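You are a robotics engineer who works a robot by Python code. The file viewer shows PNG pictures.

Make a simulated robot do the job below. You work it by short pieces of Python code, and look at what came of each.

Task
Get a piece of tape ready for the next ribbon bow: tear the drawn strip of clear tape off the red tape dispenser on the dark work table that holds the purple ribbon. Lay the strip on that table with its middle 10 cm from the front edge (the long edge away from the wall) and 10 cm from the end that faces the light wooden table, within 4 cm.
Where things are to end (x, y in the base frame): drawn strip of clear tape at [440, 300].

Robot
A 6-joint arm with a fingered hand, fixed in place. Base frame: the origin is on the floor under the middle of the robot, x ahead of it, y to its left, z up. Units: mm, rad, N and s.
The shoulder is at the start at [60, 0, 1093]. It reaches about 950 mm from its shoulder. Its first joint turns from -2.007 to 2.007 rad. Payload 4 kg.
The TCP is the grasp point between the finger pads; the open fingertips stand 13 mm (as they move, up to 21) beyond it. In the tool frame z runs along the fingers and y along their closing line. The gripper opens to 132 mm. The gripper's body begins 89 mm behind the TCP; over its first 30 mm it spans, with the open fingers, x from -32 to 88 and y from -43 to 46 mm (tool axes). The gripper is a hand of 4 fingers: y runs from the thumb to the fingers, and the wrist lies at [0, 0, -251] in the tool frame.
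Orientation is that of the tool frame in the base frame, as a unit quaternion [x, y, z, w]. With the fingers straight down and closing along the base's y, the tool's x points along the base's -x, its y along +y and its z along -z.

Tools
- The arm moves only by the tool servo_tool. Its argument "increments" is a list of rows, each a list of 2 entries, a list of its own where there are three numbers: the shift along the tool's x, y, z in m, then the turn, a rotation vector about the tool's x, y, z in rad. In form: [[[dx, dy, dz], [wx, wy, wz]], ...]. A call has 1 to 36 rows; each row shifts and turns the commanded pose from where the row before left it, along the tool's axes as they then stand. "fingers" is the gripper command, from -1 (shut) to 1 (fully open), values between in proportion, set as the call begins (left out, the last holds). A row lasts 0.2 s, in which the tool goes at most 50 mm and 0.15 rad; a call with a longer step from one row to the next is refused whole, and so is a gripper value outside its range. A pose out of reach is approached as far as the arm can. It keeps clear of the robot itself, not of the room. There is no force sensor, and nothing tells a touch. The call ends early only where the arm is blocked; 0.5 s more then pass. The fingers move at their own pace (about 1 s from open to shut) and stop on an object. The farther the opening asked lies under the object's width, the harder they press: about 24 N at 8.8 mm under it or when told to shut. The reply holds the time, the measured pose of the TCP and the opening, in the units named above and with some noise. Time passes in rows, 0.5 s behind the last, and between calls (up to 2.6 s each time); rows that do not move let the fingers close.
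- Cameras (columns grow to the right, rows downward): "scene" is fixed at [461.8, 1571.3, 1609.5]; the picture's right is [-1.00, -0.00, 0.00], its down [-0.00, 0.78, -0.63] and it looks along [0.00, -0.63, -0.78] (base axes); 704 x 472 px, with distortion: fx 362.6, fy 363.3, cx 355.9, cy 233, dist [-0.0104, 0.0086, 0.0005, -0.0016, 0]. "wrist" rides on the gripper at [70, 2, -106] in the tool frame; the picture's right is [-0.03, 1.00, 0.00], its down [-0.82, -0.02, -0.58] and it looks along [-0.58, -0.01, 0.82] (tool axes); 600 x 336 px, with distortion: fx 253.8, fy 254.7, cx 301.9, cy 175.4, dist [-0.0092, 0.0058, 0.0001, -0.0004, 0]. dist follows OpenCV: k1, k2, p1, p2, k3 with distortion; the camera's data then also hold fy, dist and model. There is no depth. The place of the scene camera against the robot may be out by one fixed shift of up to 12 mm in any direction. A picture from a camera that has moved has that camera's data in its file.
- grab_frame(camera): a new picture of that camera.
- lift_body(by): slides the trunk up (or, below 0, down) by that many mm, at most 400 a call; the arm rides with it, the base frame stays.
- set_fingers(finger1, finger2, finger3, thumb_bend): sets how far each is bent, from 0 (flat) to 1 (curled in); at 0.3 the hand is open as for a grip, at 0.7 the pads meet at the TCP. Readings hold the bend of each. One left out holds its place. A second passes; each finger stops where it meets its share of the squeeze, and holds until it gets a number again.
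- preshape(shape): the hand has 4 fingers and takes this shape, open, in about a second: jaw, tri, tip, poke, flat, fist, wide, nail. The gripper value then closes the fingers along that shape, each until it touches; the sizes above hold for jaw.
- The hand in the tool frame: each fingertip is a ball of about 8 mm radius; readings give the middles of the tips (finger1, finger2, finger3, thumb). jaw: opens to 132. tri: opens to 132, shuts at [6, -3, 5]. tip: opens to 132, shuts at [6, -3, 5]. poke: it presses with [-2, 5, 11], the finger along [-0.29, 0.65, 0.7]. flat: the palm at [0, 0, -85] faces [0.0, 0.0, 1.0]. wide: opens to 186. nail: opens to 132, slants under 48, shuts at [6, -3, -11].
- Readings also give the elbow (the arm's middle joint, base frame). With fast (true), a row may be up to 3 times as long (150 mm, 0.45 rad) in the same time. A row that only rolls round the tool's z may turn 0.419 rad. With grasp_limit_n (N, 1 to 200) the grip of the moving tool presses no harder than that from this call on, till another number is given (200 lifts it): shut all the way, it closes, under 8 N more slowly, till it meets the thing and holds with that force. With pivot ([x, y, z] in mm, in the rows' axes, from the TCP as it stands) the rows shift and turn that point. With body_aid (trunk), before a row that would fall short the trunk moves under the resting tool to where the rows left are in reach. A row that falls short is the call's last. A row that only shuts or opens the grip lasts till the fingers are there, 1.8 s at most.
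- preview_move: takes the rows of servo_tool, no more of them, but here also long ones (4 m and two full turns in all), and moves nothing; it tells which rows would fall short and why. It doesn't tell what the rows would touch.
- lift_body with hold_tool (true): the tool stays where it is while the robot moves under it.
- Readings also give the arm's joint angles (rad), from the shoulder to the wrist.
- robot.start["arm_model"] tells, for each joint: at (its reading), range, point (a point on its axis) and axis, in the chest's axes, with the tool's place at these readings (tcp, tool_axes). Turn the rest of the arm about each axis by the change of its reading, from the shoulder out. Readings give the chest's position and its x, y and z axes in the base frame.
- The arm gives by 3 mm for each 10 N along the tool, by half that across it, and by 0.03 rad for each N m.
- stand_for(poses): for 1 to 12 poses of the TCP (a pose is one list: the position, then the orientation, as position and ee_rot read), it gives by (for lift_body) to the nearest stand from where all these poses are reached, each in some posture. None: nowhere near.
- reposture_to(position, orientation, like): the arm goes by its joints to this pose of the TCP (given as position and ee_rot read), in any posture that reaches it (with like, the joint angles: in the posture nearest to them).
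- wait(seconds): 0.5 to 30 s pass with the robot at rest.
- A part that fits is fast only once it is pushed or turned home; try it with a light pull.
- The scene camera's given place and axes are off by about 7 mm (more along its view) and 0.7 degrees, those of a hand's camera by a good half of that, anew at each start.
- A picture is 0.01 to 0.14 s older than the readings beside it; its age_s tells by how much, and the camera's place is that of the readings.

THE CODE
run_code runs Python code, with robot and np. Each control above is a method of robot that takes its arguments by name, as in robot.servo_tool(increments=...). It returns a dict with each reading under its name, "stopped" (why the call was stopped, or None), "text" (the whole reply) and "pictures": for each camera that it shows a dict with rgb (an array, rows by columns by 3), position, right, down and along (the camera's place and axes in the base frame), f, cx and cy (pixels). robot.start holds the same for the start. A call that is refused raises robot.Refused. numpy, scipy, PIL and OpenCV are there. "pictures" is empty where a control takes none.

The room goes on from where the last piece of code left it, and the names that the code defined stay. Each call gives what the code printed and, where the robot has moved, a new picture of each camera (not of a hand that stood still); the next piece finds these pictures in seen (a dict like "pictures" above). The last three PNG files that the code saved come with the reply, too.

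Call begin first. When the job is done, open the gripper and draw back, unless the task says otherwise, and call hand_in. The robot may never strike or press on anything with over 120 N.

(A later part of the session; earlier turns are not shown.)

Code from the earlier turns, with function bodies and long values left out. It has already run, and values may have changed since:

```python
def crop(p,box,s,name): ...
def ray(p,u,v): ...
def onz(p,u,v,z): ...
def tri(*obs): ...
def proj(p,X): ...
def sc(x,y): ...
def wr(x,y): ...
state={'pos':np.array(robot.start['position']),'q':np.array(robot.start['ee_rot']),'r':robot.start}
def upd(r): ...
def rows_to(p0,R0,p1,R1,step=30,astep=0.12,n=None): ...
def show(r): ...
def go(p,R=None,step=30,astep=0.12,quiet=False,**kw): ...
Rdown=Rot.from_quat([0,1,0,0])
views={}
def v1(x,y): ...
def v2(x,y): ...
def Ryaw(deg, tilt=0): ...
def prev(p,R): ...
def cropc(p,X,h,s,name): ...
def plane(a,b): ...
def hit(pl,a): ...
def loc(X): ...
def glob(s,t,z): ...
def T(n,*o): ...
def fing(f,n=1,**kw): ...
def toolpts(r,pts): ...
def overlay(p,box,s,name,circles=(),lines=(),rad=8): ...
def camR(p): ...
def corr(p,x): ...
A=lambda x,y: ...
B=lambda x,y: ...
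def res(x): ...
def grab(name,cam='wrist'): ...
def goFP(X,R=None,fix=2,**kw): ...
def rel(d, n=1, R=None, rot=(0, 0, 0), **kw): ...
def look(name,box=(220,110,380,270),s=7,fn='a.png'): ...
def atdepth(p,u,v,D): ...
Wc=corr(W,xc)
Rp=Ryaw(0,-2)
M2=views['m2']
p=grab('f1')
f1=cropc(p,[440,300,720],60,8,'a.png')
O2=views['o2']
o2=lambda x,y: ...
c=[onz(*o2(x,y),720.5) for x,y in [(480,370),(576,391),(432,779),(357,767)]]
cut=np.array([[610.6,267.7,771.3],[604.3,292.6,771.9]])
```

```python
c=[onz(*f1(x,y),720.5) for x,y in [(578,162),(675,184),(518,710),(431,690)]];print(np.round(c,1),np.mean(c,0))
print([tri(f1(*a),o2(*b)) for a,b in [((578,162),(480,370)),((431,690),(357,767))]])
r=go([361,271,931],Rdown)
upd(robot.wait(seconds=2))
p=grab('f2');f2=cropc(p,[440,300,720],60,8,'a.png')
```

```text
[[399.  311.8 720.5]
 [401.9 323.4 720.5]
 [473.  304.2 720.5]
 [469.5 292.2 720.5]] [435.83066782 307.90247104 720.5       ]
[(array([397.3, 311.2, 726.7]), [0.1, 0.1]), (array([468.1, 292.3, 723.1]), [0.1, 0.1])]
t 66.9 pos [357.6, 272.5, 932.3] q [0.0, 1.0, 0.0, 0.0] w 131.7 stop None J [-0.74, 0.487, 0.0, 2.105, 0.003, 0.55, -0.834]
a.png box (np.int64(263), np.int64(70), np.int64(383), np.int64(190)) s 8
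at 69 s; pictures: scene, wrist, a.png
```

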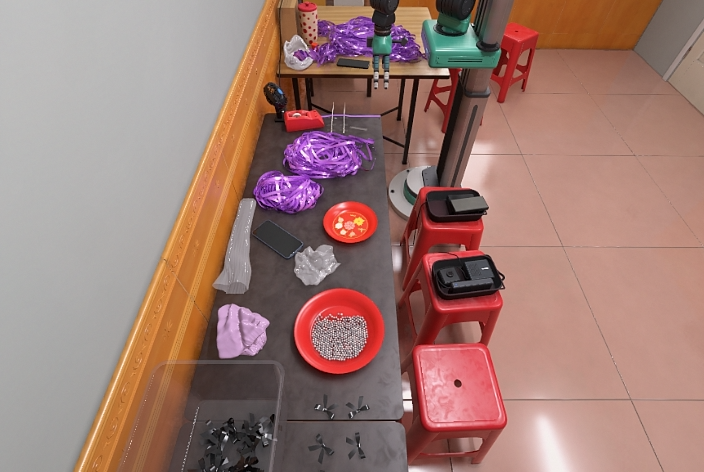

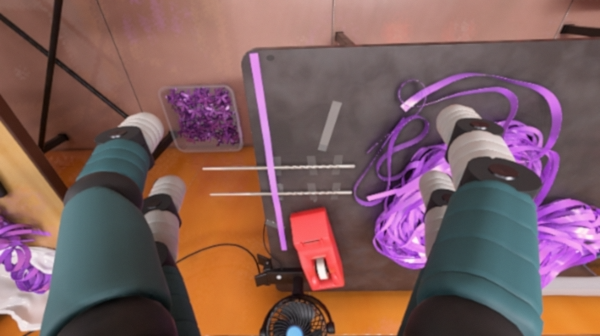

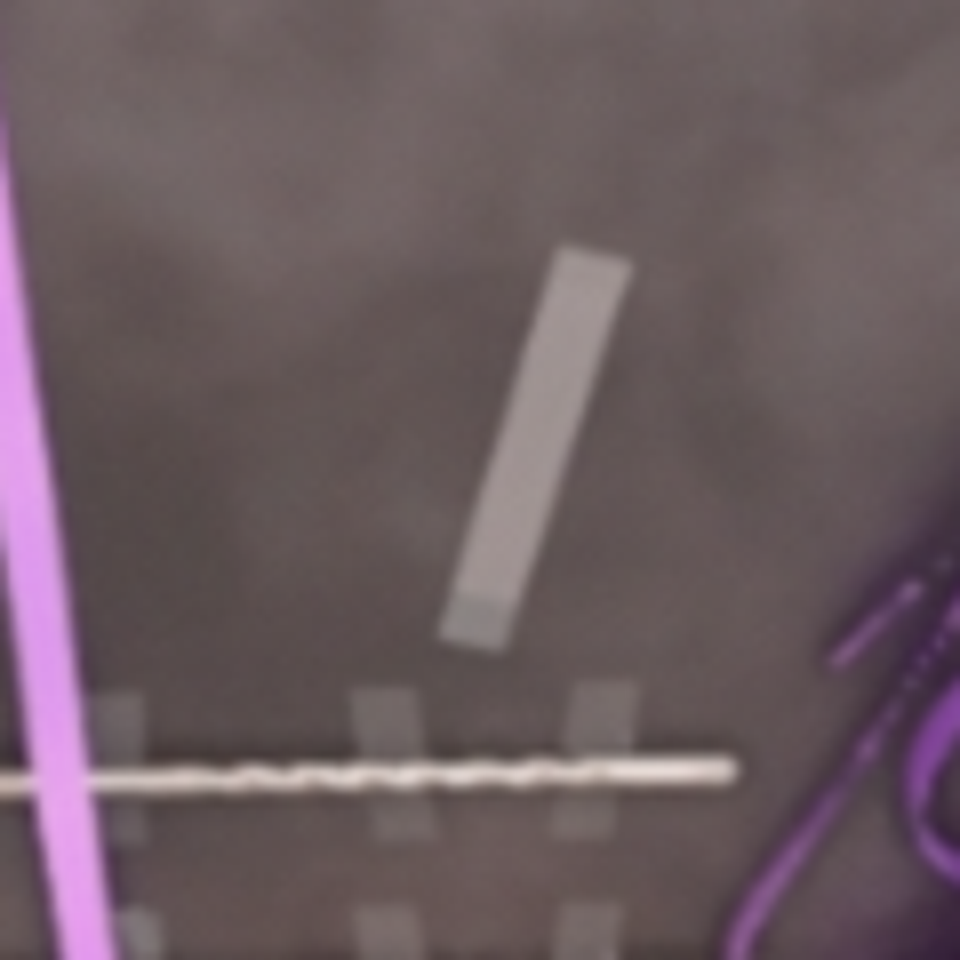

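Request:
hand_in()

```text
Handed in.
```

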